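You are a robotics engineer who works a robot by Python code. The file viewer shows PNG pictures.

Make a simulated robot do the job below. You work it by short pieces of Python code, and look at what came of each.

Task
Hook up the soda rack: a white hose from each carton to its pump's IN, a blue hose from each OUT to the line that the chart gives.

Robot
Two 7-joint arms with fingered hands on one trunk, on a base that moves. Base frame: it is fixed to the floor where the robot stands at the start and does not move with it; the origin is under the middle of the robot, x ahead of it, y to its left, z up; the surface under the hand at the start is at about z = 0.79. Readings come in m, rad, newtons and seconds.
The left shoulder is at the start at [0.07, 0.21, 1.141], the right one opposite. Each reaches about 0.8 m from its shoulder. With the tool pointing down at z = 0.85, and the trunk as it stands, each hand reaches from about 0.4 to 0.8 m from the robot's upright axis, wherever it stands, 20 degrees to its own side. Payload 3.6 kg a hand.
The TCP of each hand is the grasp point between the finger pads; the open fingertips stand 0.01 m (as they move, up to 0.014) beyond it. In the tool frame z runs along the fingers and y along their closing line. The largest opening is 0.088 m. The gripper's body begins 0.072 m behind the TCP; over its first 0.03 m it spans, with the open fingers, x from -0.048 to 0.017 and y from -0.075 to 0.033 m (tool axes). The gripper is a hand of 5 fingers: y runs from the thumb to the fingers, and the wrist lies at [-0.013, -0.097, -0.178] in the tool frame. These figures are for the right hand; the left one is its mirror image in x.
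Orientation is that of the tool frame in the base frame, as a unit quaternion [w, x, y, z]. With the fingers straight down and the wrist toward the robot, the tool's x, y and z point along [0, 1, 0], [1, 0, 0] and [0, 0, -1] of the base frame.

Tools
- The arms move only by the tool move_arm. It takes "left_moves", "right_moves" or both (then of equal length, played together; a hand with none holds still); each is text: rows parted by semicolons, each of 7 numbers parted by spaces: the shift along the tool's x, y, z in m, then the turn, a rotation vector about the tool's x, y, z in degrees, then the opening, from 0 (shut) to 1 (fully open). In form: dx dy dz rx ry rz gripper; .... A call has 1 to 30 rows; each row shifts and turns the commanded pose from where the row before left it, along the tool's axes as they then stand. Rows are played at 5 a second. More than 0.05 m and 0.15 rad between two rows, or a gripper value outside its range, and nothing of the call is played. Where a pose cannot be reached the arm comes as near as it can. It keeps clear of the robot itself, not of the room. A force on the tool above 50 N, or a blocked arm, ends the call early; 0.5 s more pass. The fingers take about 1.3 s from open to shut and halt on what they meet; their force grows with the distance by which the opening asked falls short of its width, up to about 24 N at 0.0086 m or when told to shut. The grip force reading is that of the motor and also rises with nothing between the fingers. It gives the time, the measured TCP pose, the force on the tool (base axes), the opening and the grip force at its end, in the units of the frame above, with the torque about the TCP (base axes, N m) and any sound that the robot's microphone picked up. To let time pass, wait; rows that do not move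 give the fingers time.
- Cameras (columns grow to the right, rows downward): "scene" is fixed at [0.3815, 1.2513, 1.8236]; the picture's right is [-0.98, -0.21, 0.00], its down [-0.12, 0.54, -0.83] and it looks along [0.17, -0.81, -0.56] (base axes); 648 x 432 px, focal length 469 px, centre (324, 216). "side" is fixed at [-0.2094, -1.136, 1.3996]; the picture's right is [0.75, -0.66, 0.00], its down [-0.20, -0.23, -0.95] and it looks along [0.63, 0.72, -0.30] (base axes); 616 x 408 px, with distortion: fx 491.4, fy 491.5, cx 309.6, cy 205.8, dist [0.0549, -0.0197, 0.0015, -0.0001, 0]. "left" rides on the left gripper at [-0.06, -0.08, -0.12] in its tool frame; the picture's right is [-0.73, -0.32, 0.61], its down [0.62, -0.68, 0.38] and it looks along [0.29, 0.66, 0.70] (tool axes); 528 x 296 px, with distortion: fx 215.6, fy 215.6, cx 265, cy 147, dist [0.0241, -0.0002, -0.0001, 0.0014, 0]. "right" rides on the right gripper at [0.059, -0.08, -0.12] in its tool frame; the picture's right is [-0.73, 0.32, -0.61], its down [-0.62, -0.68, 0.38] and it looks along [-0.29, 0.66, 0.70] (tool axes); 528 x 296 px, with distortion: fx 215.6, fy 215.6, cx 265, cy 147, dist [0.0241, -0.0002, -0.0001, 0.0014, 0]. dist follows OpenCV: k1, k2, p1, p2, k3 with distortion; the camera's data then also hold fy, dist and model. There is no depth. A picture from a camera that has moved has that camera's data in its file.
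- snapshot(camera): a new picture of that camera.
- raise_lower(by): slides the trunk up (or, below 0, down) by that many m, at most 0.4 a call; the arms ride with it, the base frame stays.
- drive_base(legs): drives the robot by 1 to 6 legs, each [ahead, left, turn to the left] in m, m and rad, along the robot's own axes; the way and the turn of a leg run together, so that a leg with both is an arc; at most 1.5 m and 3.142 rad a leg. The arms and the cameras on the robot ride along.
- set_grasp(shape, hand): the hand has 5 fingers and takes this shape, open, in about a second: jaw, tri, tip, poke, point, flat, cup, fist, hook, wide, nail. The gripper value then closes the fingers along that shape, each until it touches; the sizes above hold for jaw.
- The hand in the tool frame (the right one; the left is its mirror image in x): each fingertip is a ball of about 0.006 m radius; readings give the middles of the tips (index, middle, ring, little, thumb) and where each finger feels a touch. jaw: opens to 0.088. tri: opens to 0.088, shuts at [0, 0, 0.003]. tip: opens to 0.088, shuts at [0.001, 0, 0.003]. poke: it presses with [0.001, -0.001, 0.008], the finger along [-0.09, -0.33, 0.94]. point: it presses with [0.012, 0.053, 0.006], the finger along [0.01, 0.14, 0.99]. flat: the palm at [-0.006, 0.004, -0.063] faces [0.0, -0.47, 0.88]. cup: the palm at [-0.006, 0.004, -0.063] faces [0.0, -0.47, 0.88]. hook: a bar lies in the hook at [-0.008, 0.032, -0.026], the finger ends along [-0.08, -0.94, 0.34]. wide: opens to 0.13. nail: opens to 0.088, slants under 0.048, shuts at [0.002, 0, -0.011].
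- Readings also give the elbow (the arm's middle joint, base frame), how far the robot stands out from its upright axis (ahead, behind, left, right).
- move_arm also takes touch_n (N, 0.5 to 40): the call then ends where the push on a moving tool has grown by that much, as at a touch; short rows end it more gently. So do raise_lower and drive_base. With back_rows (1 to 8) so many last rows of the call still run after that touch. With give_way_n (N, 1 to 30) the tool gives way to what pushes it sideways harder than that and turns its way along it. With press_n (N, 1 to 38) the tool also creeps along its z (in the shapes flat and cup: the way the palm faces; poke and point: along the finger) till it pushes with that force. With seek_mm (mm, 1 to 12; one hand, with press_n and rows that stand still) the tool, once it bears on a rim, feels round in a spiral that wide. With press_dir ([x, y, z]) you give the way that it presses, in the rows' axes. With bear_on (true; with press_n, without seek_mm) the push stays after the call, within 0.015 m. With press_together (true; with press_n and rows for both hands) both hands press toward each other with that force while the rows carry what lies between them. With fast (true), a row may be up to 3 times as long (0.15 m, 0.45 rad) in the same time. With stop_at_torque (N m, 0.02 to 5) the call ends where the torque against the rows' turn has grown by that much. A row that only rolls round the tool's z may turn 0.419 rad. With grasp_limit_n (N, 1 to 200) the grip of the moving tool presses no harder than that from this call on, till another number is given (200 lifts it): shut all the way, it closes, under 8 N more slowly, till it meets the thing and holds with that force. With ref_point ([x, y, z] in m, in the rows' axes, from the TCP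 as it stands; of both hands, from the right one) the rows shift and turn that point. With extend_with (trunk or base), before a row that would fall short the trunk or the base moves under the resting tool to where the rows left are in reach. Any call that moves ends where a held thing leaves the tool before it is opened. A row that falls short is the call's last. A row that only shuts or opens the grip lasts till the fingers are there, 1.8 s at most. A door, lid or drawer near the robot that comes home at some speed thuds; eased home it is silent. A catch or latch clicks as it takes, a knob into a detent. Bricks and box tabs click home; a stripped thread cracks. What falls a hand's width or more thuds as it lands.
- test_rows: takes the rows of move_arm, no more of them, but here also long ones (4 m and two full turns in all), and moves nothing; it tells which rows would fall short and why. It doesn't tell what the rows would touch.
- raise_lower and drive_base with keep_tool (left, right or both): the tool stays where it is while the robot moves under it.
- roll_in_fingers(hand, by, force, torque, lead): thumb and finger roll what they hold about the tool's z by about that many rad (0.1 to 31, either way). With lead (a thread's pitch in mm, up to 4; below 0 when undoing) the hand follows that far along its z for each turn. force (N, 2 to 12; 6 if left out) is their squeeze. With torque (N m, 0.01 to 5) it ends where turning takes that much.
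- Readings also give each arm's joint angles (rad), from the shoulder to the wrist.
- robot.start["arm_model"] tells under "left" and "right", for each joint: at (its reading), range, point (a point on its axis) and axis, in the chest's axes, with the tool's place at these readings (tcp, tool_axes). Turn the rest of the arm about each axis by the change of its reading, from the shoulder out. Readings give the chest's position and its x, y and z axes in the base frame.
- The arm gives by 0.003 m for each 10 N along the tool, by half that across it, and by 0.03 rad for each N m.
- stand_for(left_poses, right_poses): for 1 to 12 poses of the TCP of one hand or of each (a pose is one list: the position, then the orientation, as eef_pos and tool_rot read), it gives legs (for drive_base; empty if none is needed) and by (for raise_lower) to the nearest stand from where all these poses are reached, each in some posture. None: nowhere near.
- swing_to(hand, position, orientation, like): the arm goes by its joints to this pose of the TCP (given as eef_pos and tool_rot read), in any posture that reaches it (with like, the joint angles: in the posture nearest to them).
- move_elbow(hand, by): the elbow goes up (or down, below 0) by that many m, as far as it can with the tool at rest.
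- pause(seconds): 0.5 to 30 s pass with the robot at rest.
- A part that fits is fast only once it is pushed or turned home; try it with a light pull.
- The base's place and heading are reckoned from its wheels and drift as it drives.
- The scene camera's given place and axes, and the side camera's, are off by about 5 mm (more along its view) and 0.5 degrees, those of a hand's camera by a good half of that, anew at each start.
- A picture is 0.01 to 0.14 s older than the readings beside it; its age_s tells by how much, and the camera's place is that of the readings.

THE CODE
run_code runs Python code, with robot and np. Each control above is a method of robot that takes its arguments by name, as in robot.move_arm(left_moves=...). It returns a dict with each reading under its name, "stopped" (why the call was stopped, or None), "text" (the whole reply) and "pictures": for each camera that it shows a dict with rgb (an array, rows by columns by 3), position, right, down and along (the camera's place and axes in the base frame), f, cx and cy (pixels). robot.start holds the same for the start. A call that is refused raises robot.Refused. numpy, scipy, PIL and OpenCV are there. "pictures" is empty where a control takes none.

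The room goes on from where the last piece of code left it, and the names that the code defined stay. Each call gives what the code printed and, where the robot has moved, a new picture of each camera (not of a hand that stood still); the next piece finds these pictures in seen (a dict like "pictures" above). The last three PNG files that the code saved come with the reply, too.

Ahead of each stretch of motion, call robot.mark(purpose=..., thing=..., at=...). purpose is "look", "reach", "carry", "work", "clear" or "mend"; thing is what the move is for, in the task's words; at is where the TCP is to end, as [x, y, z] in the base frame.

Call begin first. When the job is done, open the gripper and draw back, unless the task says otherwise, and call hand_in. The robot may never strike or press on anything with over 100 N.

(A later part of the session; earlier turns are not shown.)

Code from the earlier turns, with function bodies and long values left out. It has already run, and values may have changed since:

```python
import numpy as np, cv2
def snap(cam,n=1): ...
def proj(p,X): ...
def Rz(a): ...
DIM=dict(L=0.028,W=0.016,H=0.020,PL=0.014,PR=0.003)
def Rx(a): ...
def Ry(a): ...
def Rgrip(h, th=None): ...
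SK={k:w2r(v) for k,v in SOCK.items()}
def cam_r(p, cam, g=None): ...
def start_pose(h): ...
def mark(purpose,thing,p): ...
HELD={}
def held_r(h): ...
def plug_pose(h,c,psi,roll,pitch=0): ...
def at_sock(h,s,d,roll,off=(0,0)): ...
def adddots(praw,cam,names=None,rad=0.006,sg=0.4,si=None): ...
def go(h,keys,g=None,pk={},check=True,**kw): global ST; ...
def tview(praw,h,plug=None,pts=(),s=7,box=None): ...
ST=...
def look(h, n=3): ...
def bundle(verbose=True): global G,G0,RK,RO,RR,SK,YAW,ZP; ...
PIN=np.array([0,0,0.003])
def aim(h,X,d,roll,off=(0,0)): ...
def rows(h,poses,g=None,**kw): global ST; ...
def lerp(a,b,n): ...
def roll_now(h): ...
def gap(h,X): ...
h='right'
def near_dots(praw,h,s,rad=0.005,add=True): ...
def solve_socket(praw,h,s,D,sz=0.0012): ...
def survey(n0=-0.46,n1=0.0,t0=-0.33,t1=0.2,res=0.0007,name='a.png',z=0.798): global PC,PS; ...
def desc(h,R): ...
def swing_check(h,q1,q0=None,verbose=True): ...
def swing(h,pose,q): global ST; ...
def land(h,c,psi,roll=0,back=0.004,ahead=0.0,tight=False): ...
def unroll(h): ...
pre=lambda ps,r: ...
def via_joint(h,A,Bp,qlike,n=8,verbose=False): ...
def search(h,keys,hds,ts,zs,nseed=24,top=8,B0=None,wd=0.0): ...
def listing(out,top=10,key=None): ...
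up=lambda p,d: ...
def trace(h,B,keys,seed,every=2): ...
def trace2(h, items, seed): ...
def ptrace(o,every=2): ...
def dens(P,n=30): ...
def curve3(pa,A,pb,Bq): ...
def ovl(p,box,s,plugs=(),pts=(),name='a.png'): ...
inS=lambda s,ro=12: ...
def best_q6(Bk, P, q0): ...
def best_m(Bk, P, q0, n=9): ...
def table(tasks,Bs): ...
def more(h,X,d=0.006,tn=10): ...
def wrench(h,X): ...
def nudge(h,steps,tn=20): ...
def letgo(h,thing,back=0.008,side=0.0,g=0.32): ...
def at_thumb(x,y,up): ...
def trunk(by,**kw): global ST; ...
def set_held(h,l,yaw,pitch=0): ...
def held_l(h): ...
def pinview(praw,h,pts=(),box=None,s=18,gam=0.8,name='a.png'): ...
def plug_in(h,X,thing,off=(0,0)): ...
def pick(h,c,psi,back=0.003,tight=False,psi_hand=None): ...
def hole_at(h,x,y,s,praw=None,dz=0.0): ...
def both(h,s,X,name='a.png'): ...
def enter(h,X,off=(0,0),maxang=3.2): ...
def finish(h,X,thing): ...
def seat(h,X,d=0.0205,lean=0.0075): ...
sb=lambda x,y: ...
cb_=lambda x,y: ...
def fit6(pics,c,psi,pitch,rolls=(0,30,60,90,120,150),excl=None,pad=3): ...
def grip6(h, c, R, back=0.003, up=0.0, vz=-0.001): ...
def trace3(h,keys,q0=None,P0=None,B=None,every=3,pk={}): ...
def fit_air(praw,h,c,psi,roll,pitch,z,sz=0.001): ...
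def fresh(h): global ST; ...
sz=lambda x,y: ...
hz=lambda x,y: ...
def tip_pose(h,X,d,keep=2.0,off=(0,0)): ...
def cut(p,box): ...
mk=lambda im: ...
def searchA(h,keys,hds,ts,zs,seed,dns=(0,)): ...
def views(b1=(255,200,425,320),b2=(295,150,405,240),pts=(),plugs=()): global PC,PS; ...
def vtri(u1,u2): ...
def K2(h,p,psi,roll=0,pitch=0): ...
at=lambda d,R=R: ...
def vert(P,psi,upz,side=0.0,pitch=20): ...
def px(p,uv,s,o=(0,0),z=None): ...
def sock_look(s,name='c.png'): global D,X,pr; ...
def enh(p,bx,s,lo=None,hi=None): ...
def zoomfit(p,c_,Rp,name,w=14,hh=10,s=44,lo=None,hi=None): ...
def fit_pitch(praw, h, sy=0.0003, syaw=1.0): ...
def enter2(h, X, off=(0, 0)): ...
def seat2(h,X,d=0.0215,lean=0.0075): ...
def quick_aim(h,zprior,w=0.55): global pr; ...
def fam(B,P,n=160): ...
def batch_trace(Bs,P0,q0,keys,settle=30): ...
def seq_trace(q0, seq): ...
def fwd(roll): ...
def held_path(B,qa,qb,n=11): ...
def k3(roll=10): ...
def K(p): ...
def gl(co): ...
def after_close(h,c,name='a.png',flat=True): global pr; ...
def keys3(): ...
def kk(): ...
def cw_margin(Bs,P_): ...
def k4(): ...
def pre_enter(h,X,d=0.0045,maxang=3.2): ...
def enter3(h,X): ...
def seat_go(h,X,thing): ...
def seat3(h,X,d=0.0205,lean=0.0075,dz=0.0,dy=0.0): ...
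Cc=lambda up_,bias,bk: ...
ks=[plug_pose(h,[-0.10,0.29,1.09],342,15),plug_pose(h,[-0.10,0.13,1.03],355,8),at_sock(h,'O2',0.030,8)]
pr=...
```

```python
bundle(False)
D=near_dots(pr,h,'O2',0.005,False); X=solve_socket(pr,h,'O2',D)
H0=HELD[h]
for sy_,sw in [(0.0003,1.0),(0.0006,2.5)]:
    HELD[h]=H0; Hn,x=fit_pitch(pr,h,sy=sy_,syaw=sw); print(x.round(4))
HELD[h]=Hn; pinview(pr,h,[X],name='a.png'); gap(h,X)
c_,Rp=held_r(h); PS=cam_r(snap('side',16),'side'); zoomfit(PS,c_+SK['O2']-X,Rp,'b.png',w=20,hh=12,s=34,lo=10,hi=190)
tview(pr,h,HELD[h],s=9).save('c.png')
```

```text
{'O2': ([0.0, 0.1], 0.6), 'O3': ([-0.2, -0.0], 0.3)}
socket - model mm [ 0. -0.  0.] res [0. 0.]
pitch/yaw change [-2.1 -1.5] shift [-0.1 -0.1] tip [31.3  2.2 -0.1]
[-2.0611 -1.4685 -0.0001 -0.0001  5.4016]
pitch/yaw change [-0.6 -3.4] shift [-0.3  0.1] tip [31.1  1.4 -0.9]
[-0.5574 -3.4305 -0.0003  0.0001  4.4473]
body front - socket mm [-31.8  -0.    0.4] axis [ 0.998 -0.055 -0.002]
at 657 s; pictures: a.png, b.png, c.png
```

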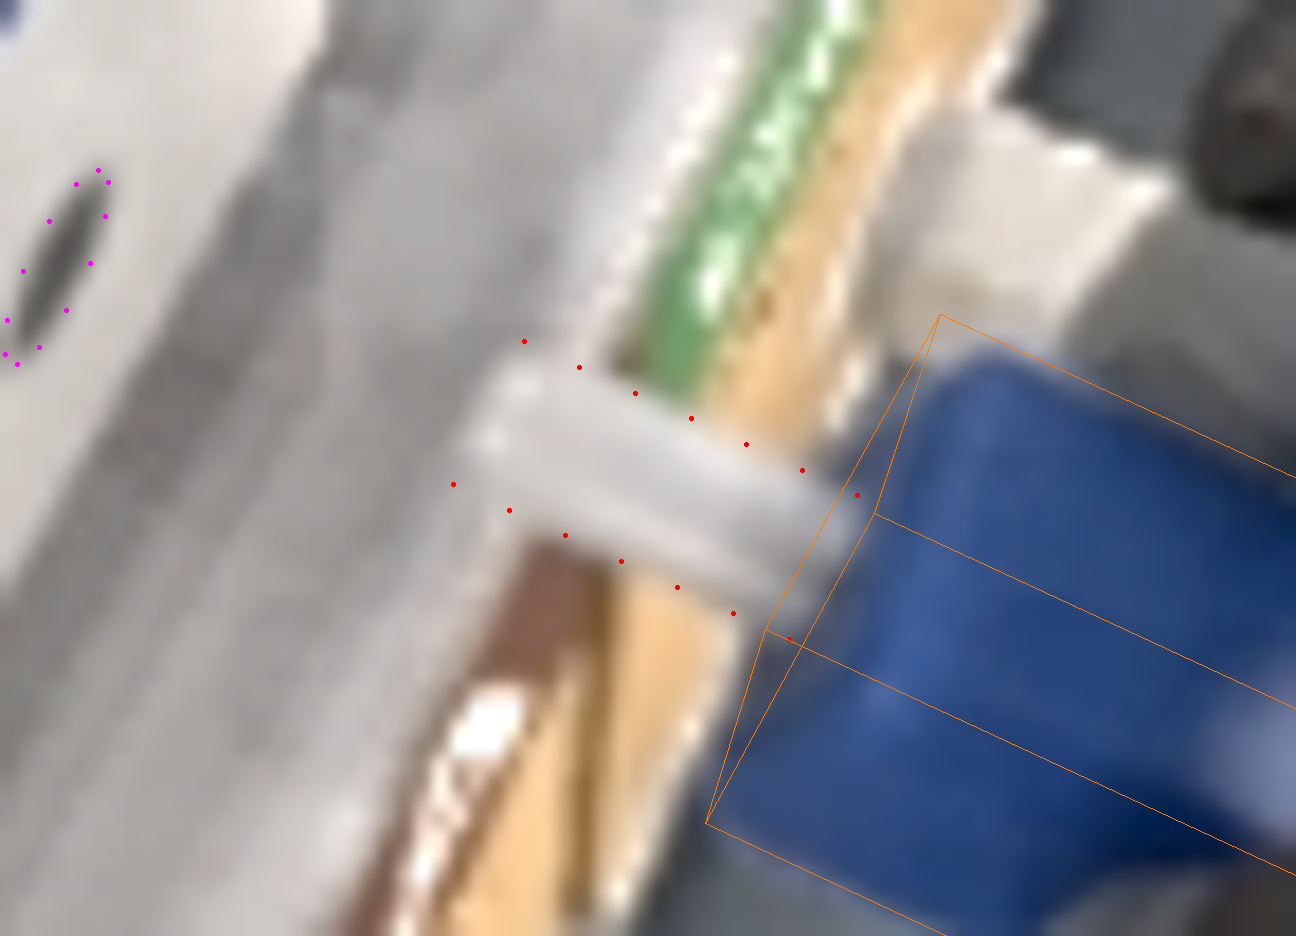

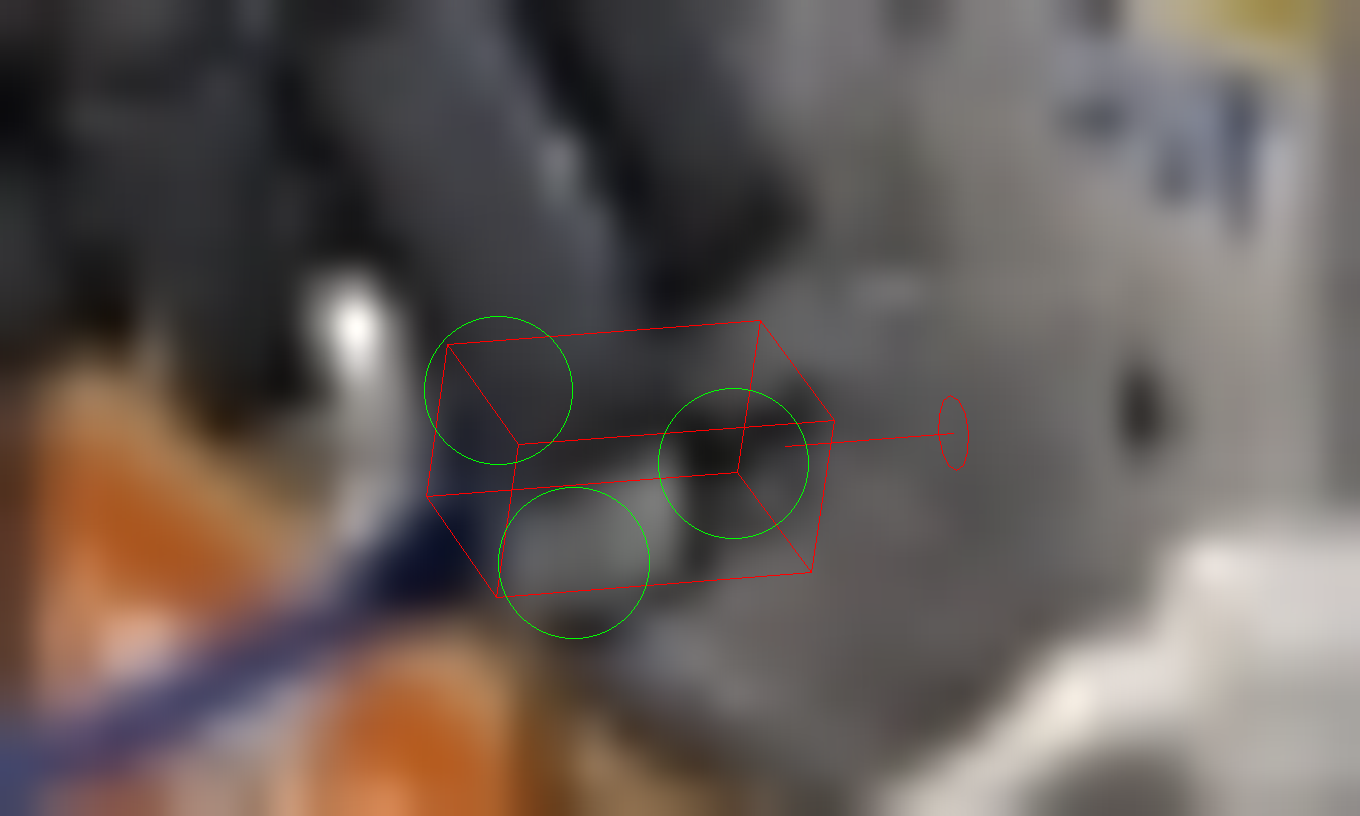

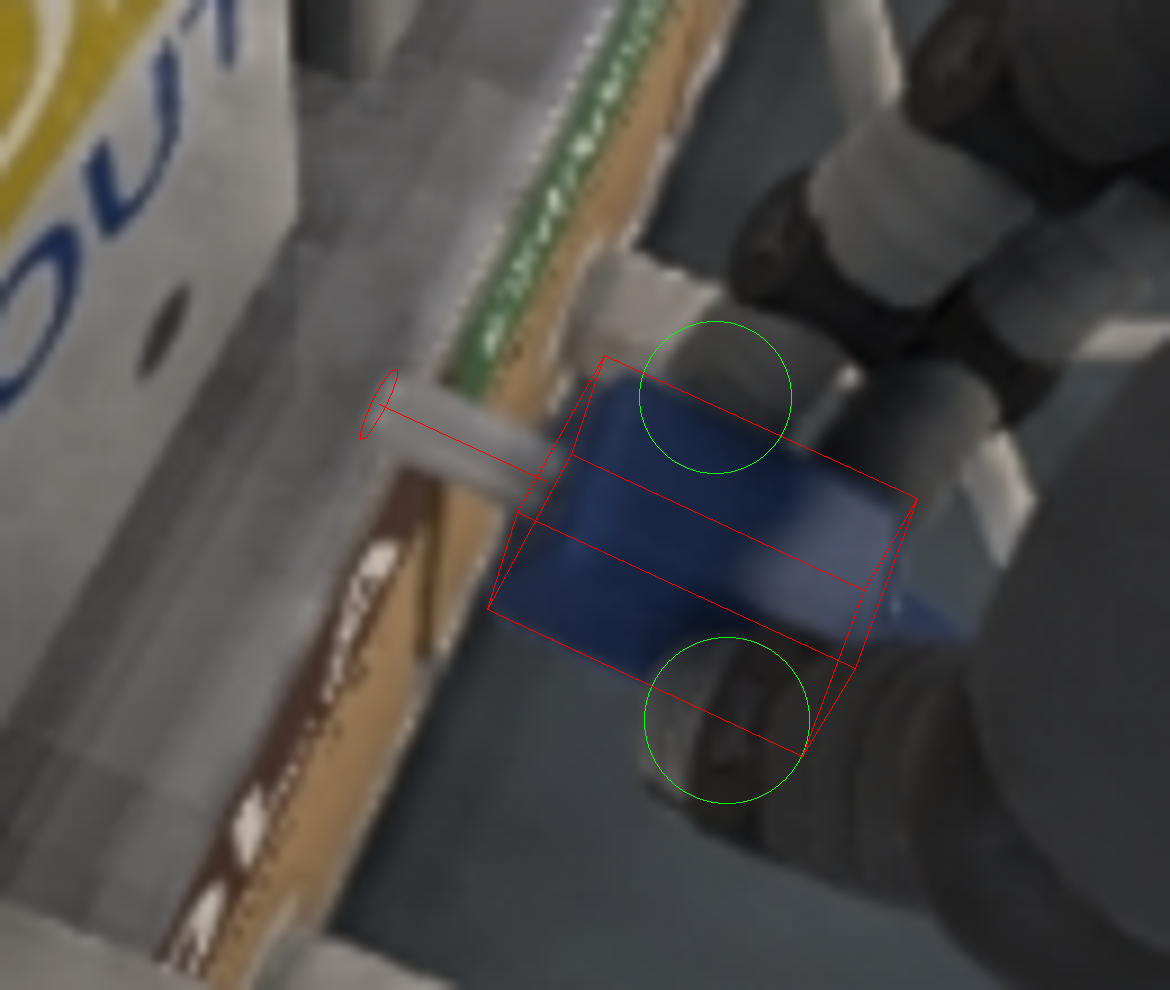

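```python
outs=[]
for p0_,y0_ in [(-10,5),(-14,8),(-18,10)]:
    set_held(h,[3.0,2.2,-0.3],y0_,p0_); Hn,x=fit_pitch(pr,h,sy=0.0007,syaw=4.0); N=Rgrip(h); ax=N@Hn[1][:,0]; print(p0_,y0_,x.round(4),'pitch',np.degrees(-np.arcsin(ax[2])).round(1),'yaw',np.degrees(np.arctan2(ax[1],ax[0])).round(1)); outs.append(Hn)
HELD[h]=outs[1]; pinview(pr,h,[X],name='a.png'); gap(h,X)
c_,Rp=held_r(h); zoomfit(PS,c_+SK['O2']-X,Rp,'b.png',w=20,hh=12,s=34,lo=40,hi=150)
tview(pr,h,HELD[h],s=9).save('c.png')
```

```text
pitch/yaw change [-0.6  0.6] shift [ 0.8 -0.1] tip [30.6  4.8  4.9]
-10 5 [-0.6262  0.5858  0.0008 -0.0001 -1.4627] pitch -10.6 yaw 5.6
pitch/yaw change [ 3.  -2.3] shift [ 0.8 -0. ] tip [30.7  4.9  5. ]
-14 8 [ 3.0046 -2.2707  0.0008 -0.     -0.3758] pitch -11.0 yaw 5.7
pitch/yaw change [ 7.  -3.6] shift [ 0.8 -0.3] tip [30.7  4.9  4.8]
-18 10 [ 7.0181 -3.5514  0.0008 -0.0003 -1.4768] pitch -11.0 yaw 6.3
body front - socket mm [-31.8   1.3   3.9] axis [0.98  0.029 0.198]
at 657 s; pictures: a.png, b.png, c.png
```

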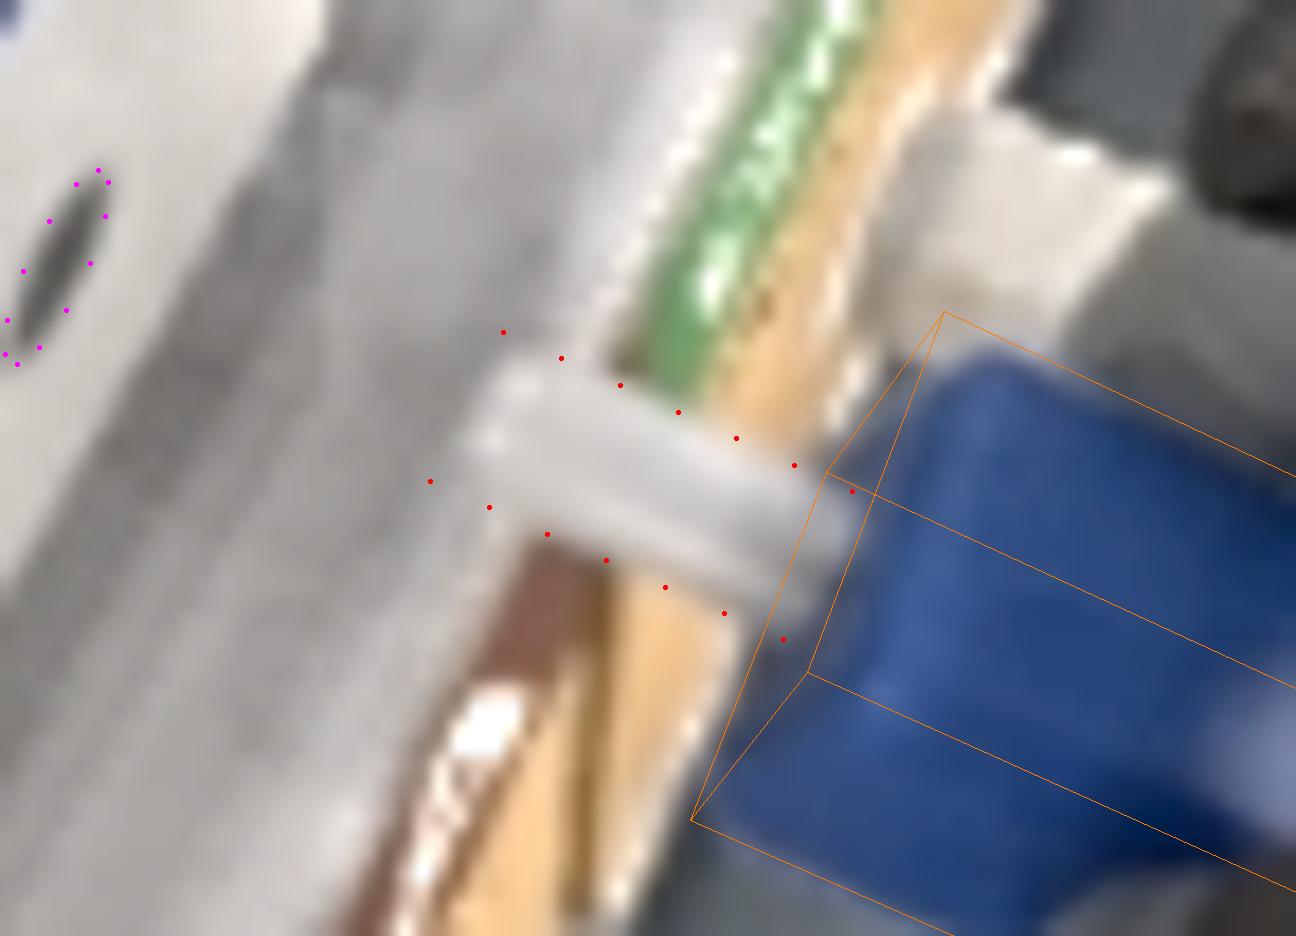

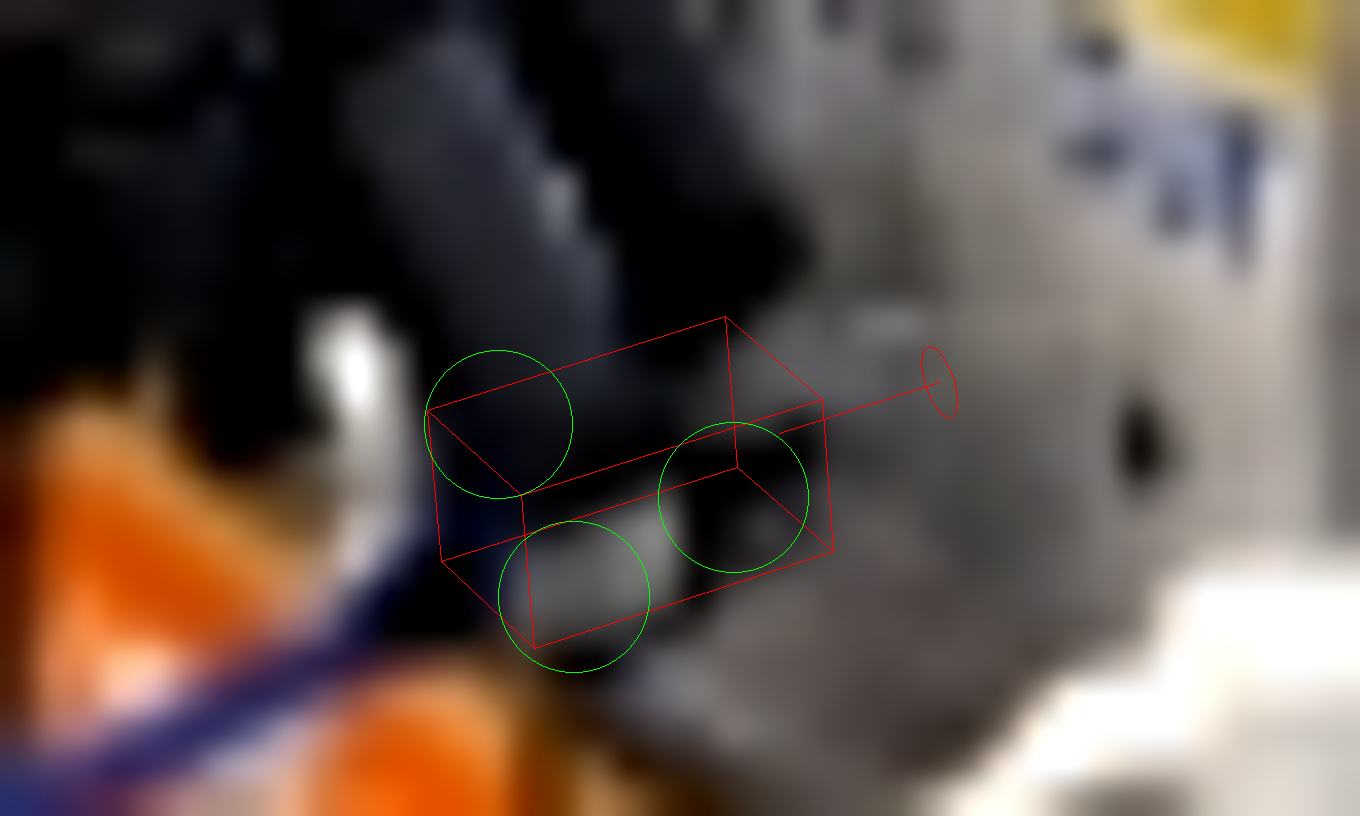

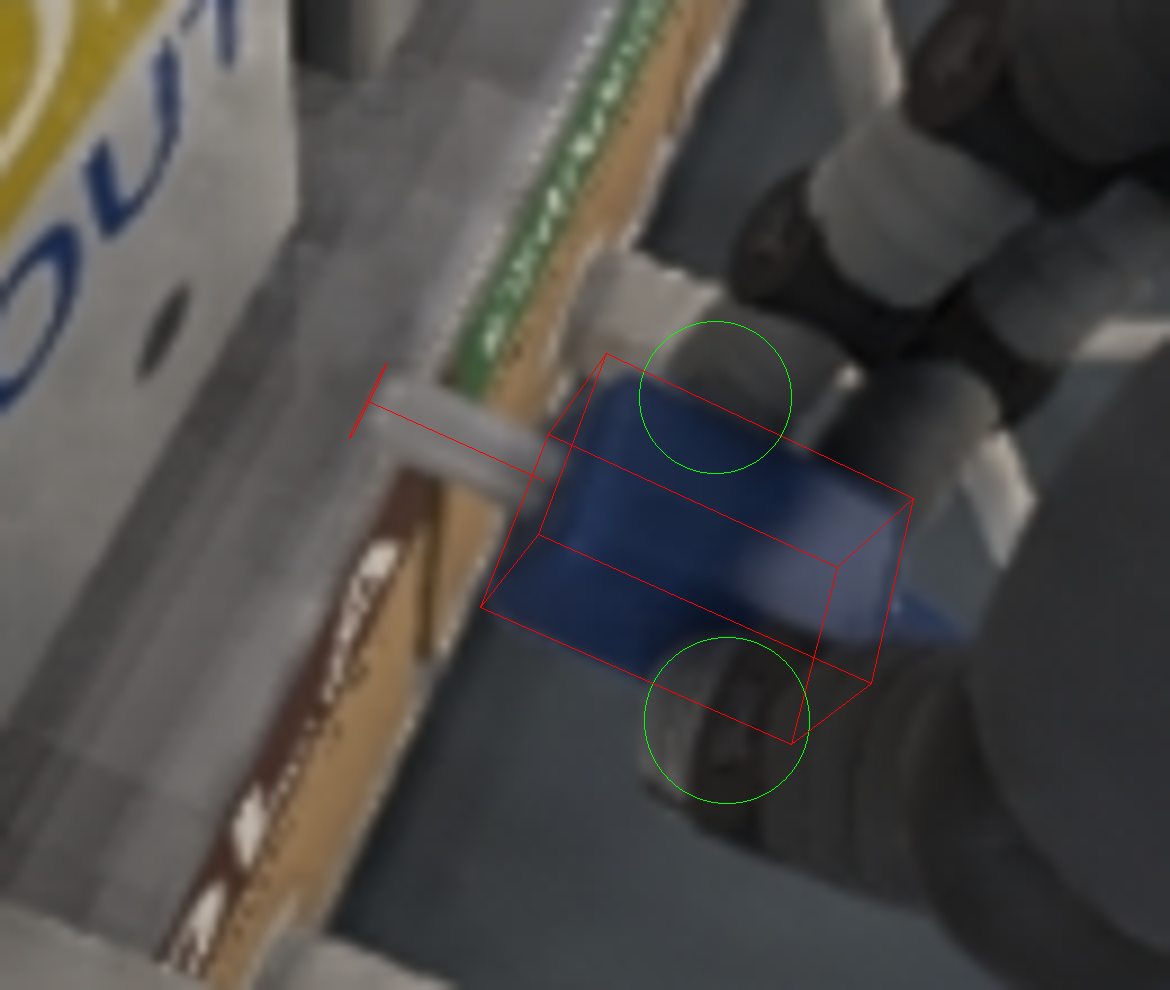

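```python
set_held(h,[3.1,2.3,-0.2],9.0,-16.5); N=Rgrip(h); print(N@(HELD[h][0]+HELD[h][1][:,0]*0.0275-PIN)*1000)
pinview(pr,h,[X],name='a.png'); gap(h,X)
c_,Rp=held_r(h); PS=cam_r(snap('side',24),'side'); zoomfit(PS,c_+SK['O2']-X,Rp,'b.png',w=20,hh=12,s=34,lo=55,hi=125)
PC=cam_r(snap('scene',12),'scene'); zoomfit(PC,c_+SK['O2']-X,Rp,'c.png',w=14,hh=10,s=40)
```

```text
[29.1429  6.4248  7.6104]
body front - socket mm [-32.9   2.    5.3] axis [0.952 0.07  0.297]
at 657 s; pictures: a.png, b.png, c.png
```

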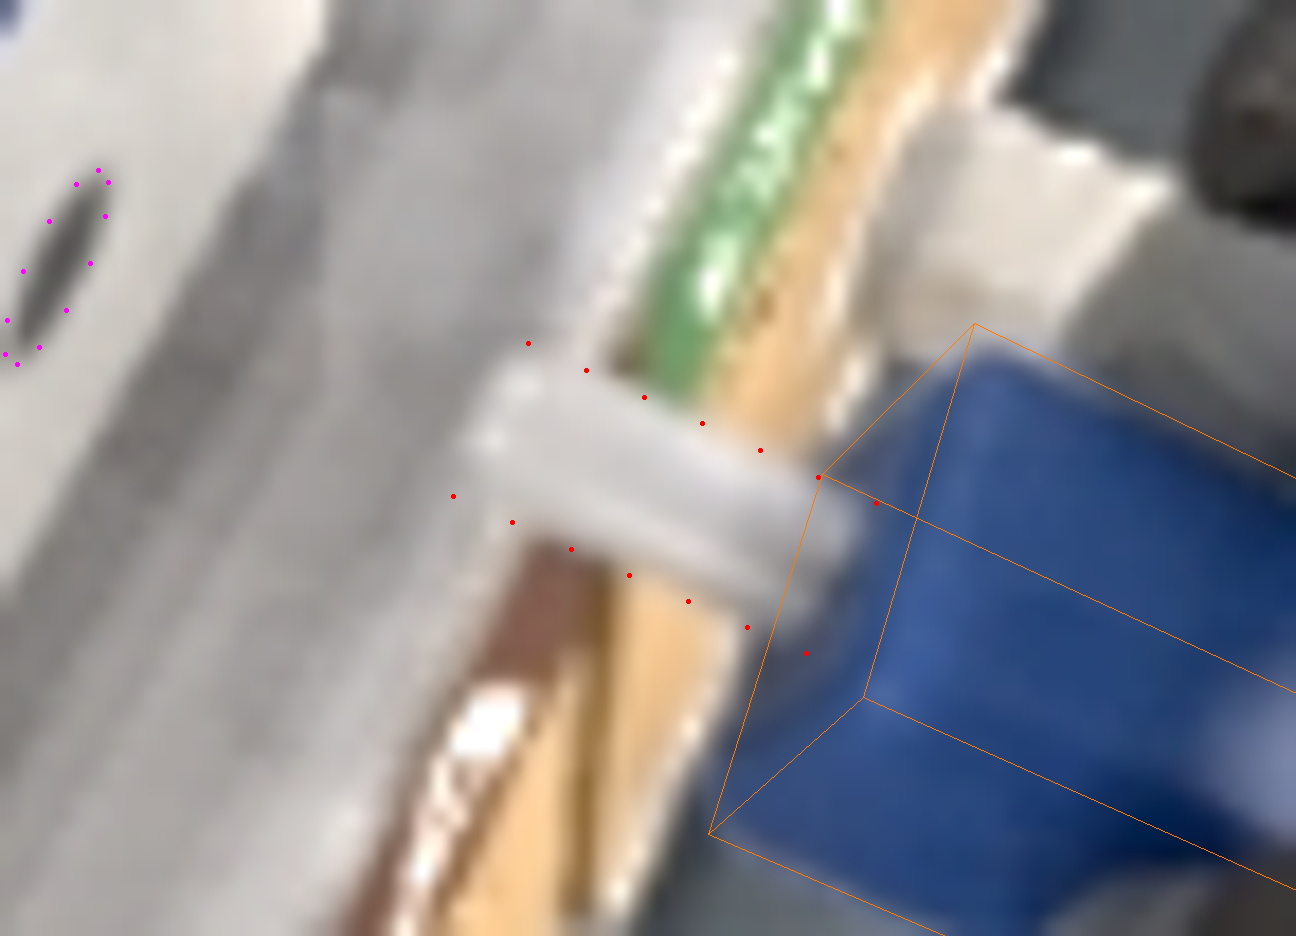

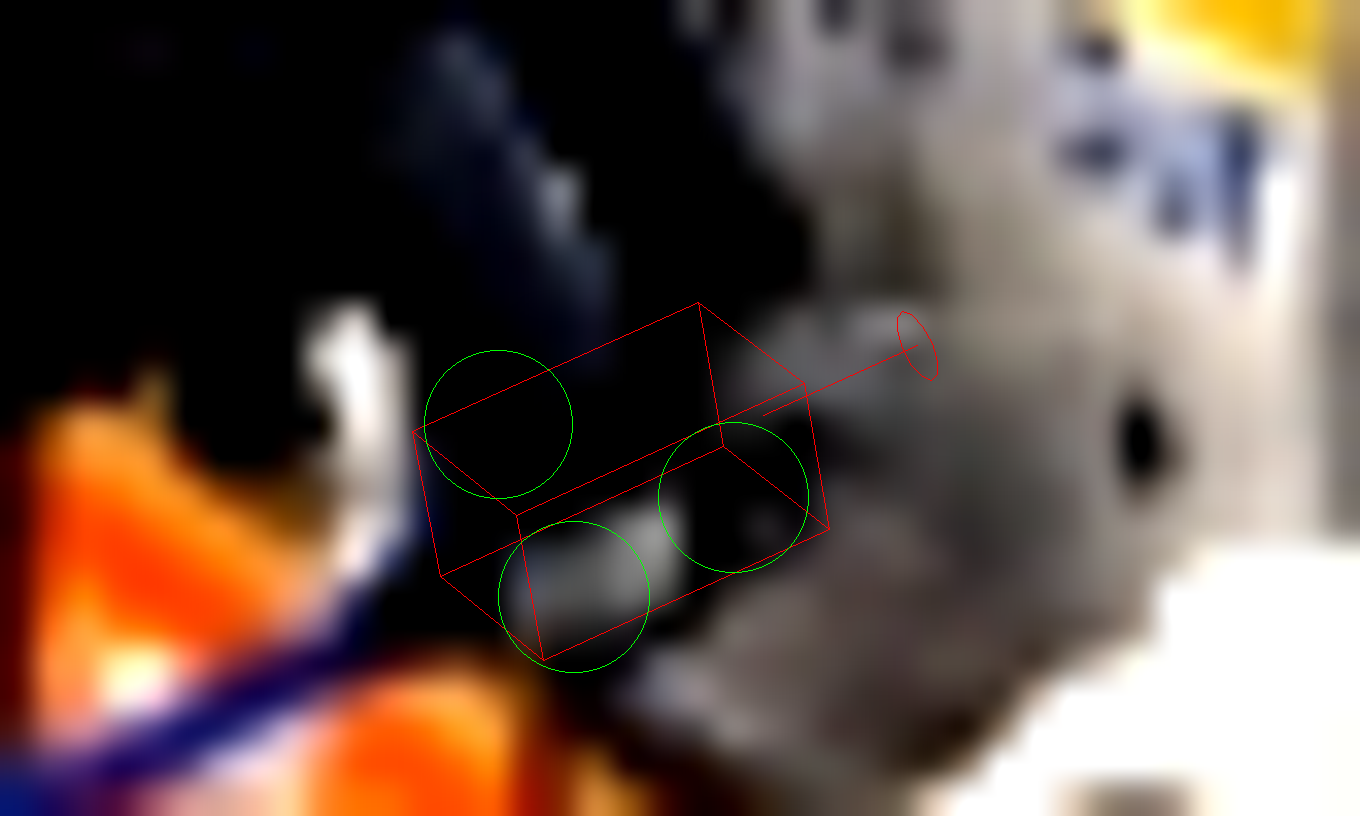

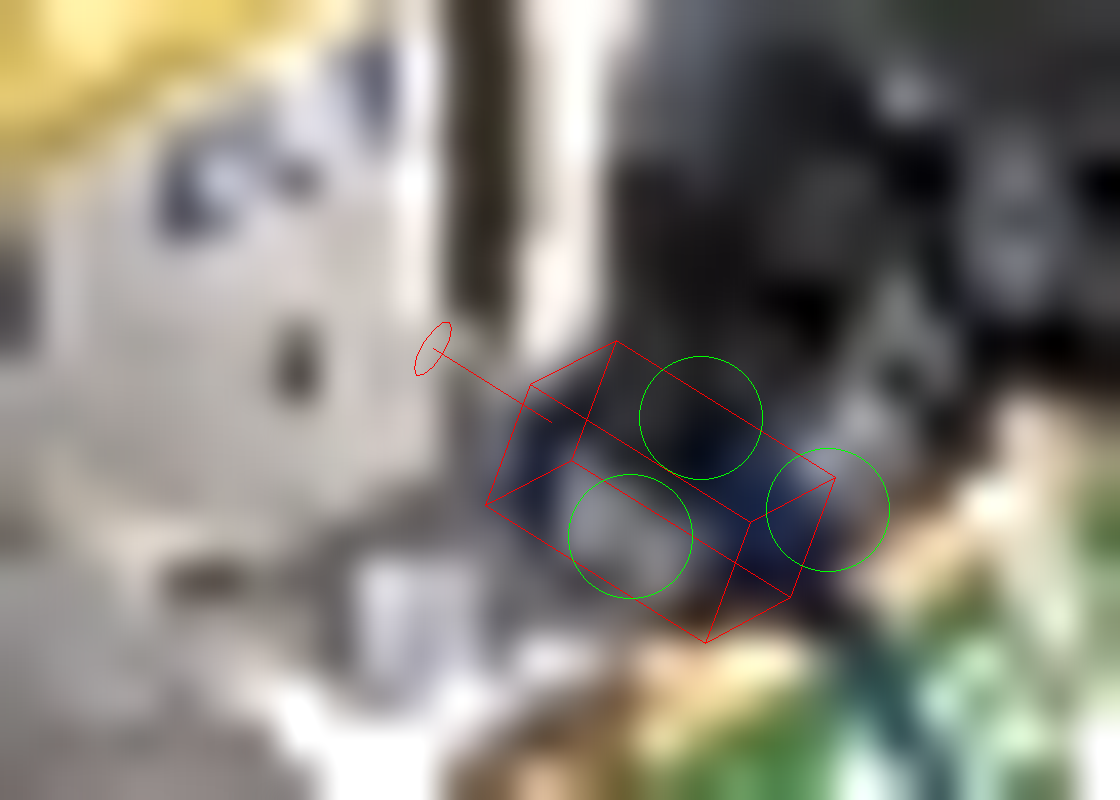

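```python
set_held(h,[3.1,2.3,-0.2],8.6,-16.0)
def enter4(h,X,hp=3.0,hy=0.0,low=0.0003):
    a=start_pose(h); R=Rz(np.radians(hy))@Ry(np.radians(hp))@a[1]; tip=HELD[h][0]+HELD[h][1][:,0]*(DIM['L']/2+DIM['PL']); ax=R@HELD[h][1][:,0]
    at=lambda d,dz=0:(np.array(X)+[-d,0,dz-low]-R@tip,R); b=at(0.004); m=at(-0.0005); e=at(-0.005,0.0045*max(0,ax[2]))
    rows(h,lerp(a,b,max(2,int(np.ceil(np.linalg.norm(b[0]-a[0])/0.004))))+lerp(b,m,2)+lerp(m,e,2),touch_n=6); g=gap(h,X); wrench(h,X); return (not ST['stopped']) and g[0]>-0.012
mark('work','blue hose into the OUT of the LEMON pump',aim(h,X,0,roll_now(h))[0])
ok=enter4(h,X,3.0,-2.0); print(ok)
pq=snap(h,3); pinview(pq,h,[X],name='a.png')
```

```text
right p [-0.0178  0.0835  0.9799] F [-2.  -0.3  0.1] w 0.0103 gf 19.9 q [-0.22  1.88 -0.9   1.34 -1.64  0.74 -0.43] t 659.5
   tips [[8.0, 9.6, 3.7], [-2.2, -13.1, 2.0]] touch [[8.1, 5.9, 3.2], [-9.2, 8.7, 3.1], [-1.9, -10.0, 2.4]]
  EXTRA: ["stopped in row 9 (right hand): the force on the tool changed by as much as was asked; the commanded pose now lies on the row's line, as far along as the tool got"]
body front - socket mm [-13.5  -0.4  -3.2] axis [0.971 0.035 0.238]
   F [-2.  -0.3  0.1] M about pin [-0.001  0.011 -0.056] False
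False
at 660 s; pictures: scene, right, side, a.png
```

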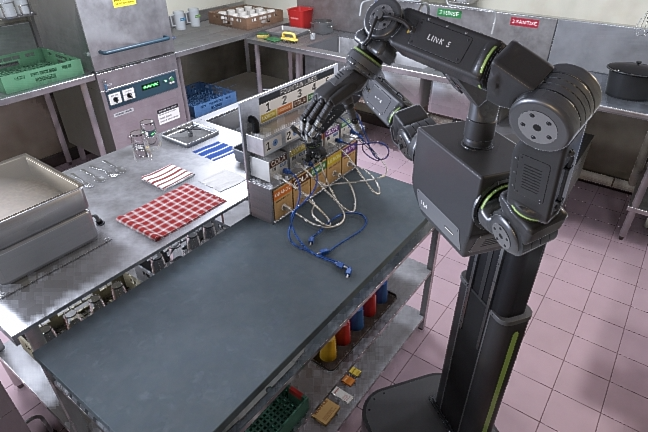

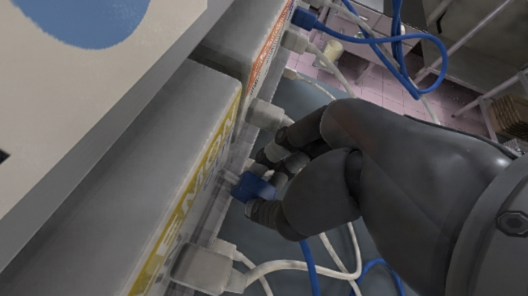

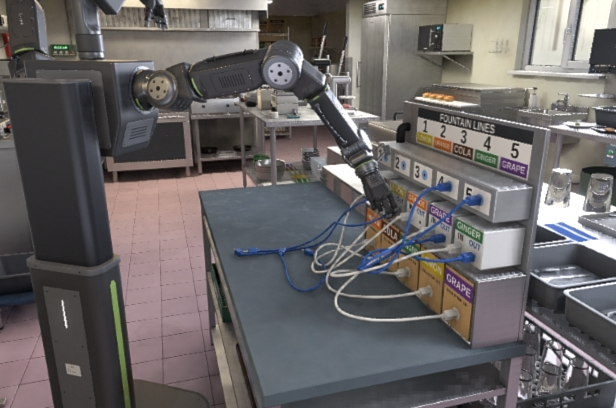

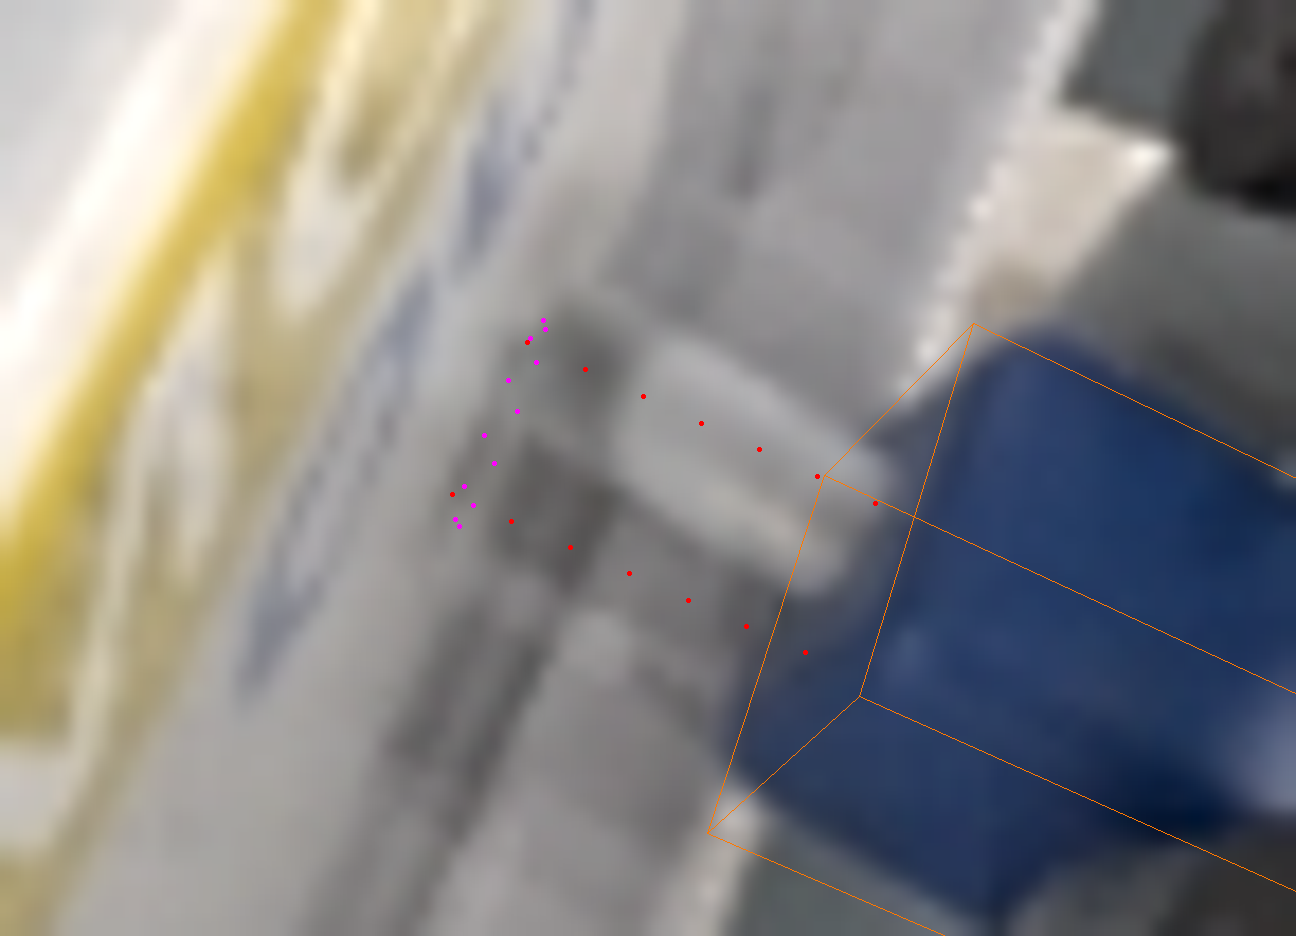

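```python
c_,Rp=held_r(h); PS=cam_r(snap('side',24),'side'); zoomfit(PS,c_+SK['O2']-X,Rp,'b.png',w=18,hh=12,s=36,lo=30,hi=150)
PC=cam_r(snap('scene',16),'scene'); zoomfit(PC,c_+SK['O2']-X,Rp,'c.png',w=14,hh=10,s=44)
print(proj(PS,SK['O2'])-np.floor(proj(PS,c_+SK['O2']-X+Rp[:,0]*0.008))+[18,12],proj(PC,SK['O2'])-np.floor(proj(PC,c_+SK['O2']-X+Rp[:,0]*0.008))+[14,10])
tview(pq,h,HELD[h],s=9).save('a.png')
```

```text
[[24.2748 10.7116]] [[11.0004  7.7981]]
at 660 s; pictures: b.png, c.png, a.png
```

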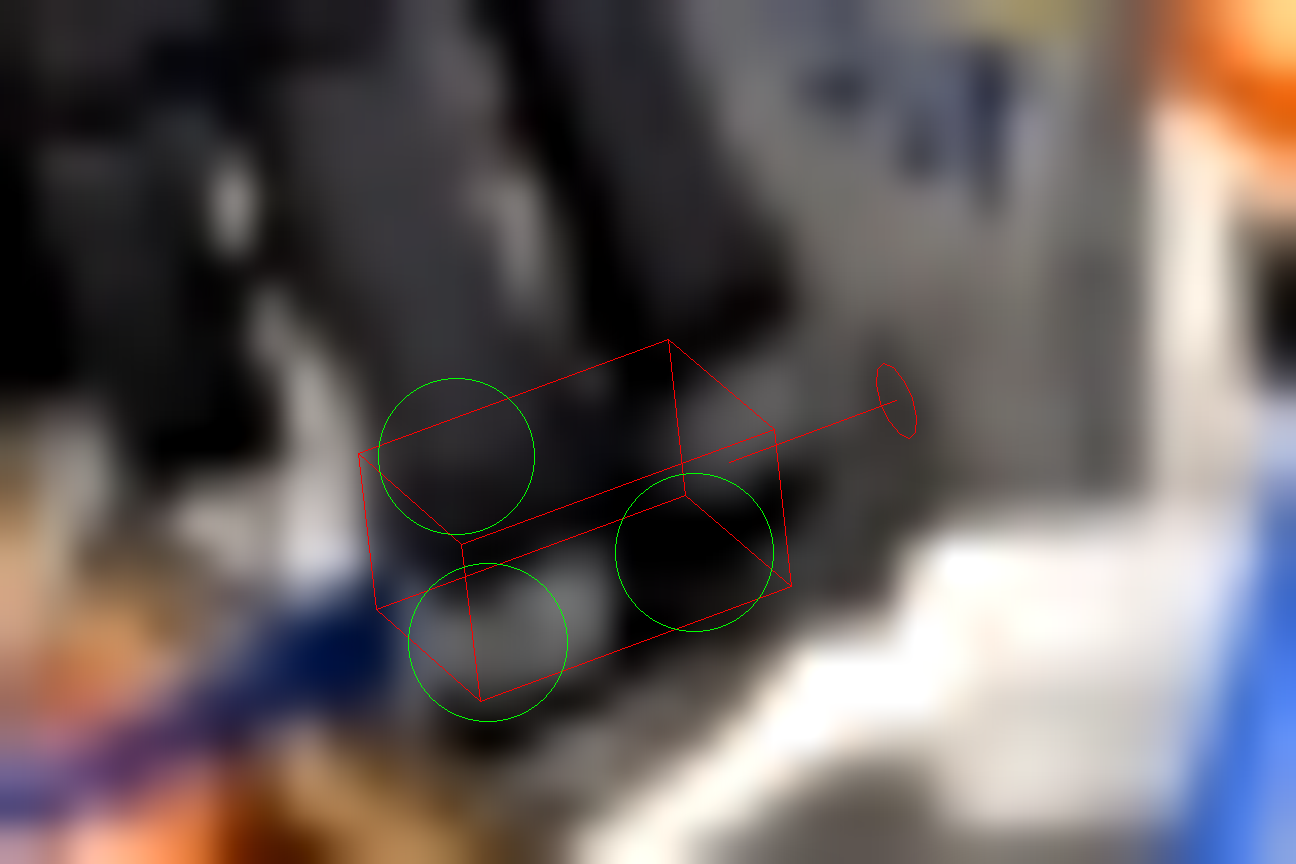

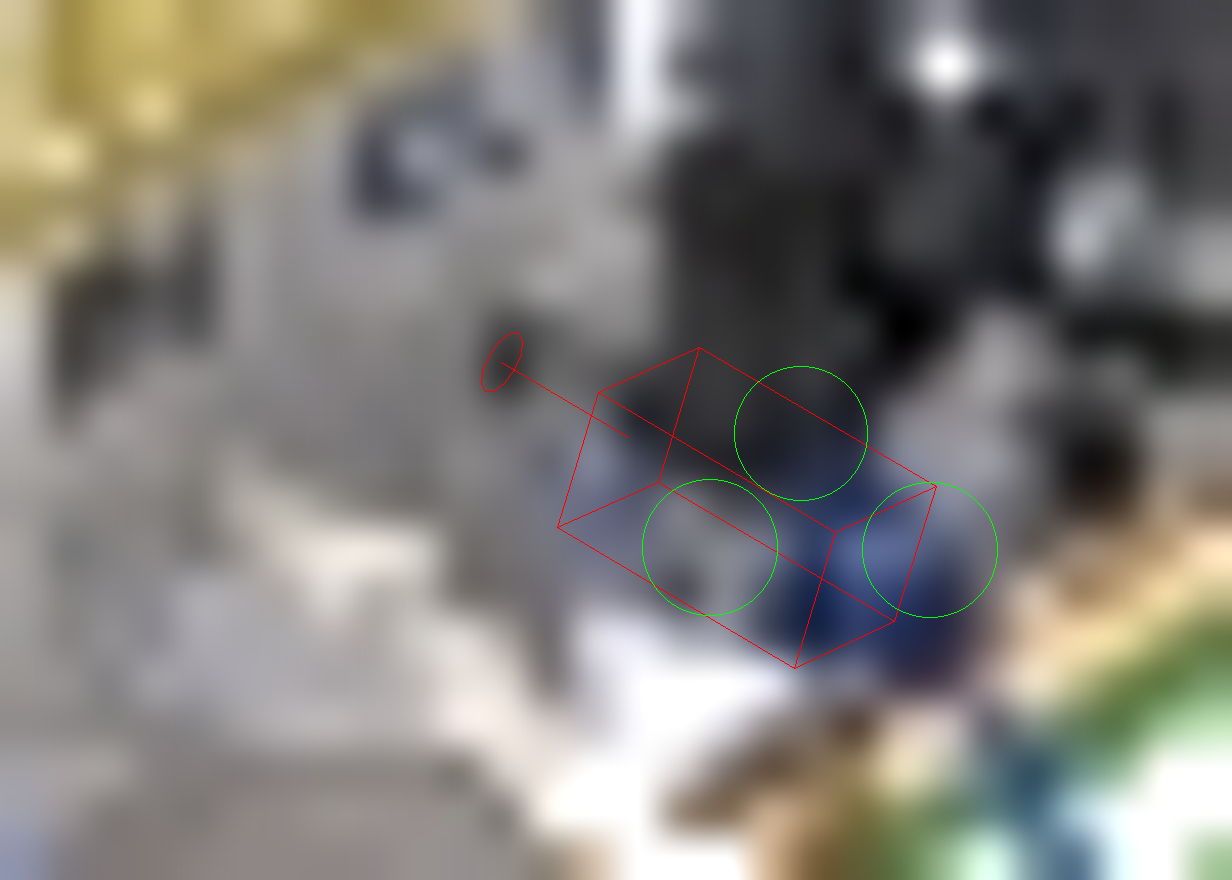

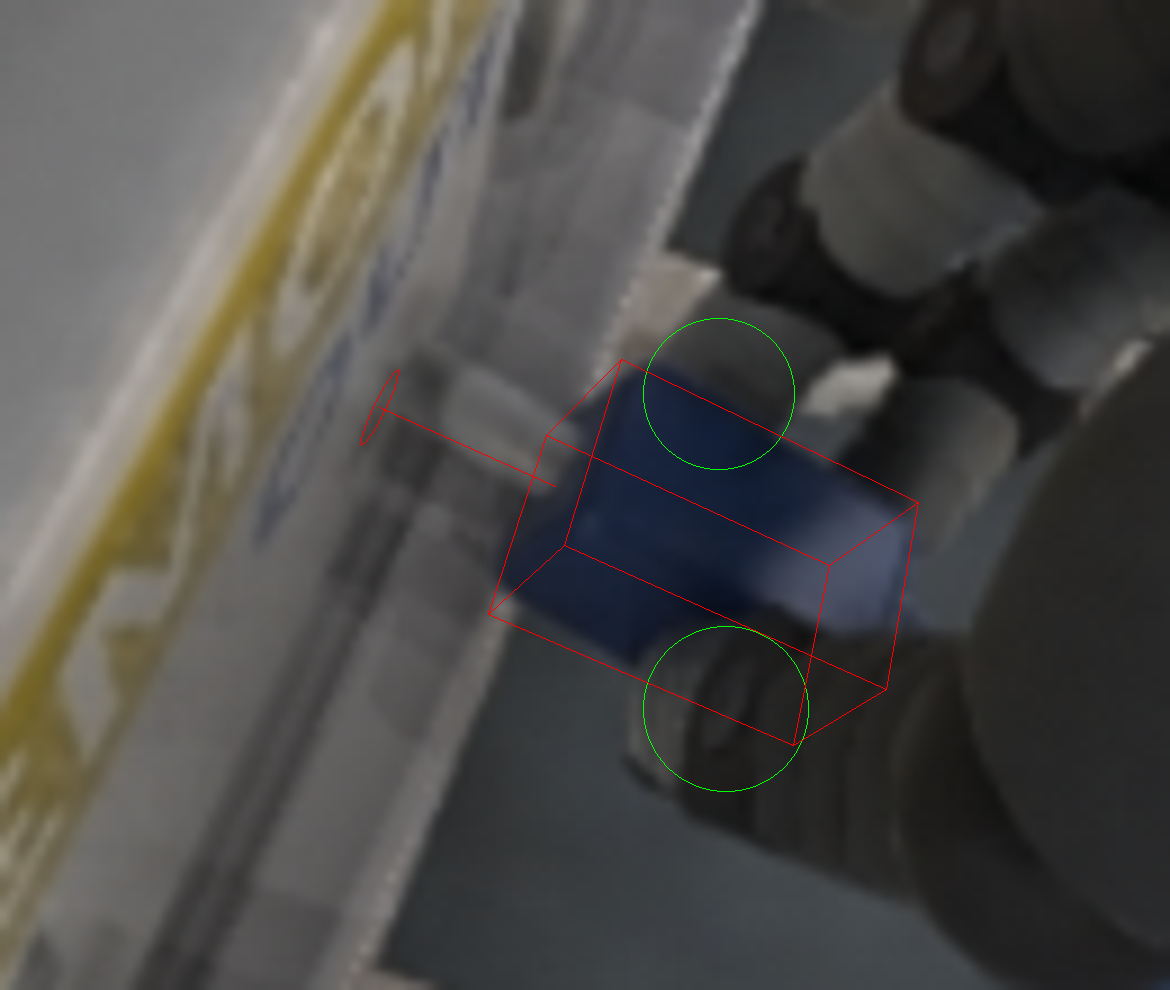

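```python
set_held(h,[2.4,1.9,-0.2],2.6,-16.5); pinview(pq,h,[X],name='b.png')
a=start_pose(h); R=a[1]; tip=HELD[h][0]+HELD[h][1][:,0]*(DIM['L']/2+DIM['PL']); print('tip-X',((a[0]+R@tip-X)*1000).round(1))
mark('mend','blue hose into the OUT of the LEMON pump',X-R@tip)
b_=(a[0]+[-0.0018,0,0],R); e_=(np.array([b_[0][0],*(X-R@tip)[1:]])+[0,0,-0.0002],R)
rows(h,[b_,e_,e_],touch_n=6)
pr=look(h,5); gap(h,X); pinview(pr,h,[X],name='a.png')
```

```text
tip-X [-0.3 -3.1 -0. ]
right p [-0.0183  0.0858  0.9788] F [-0.4  0.  -0.3] w 0.0104 gf 14.4 q [-0.22  1.89 -0.9   1.35 -1.65  0.74 -0.41] t 661.2
   tips [[8.0, 9.6, 3.7], [1.1, -14.5, 2.0]] touch [[8.0, 6.7, 3.1], [-7.3, 7.5, 2.9], [0.7, -10.3, 1.8]]
body front - socket mm [-15.5   0.6  -3.9] axis [ 0.97  -0.066  0.232]
at 661 s; pictures: scene, side, b.png, a.png
```

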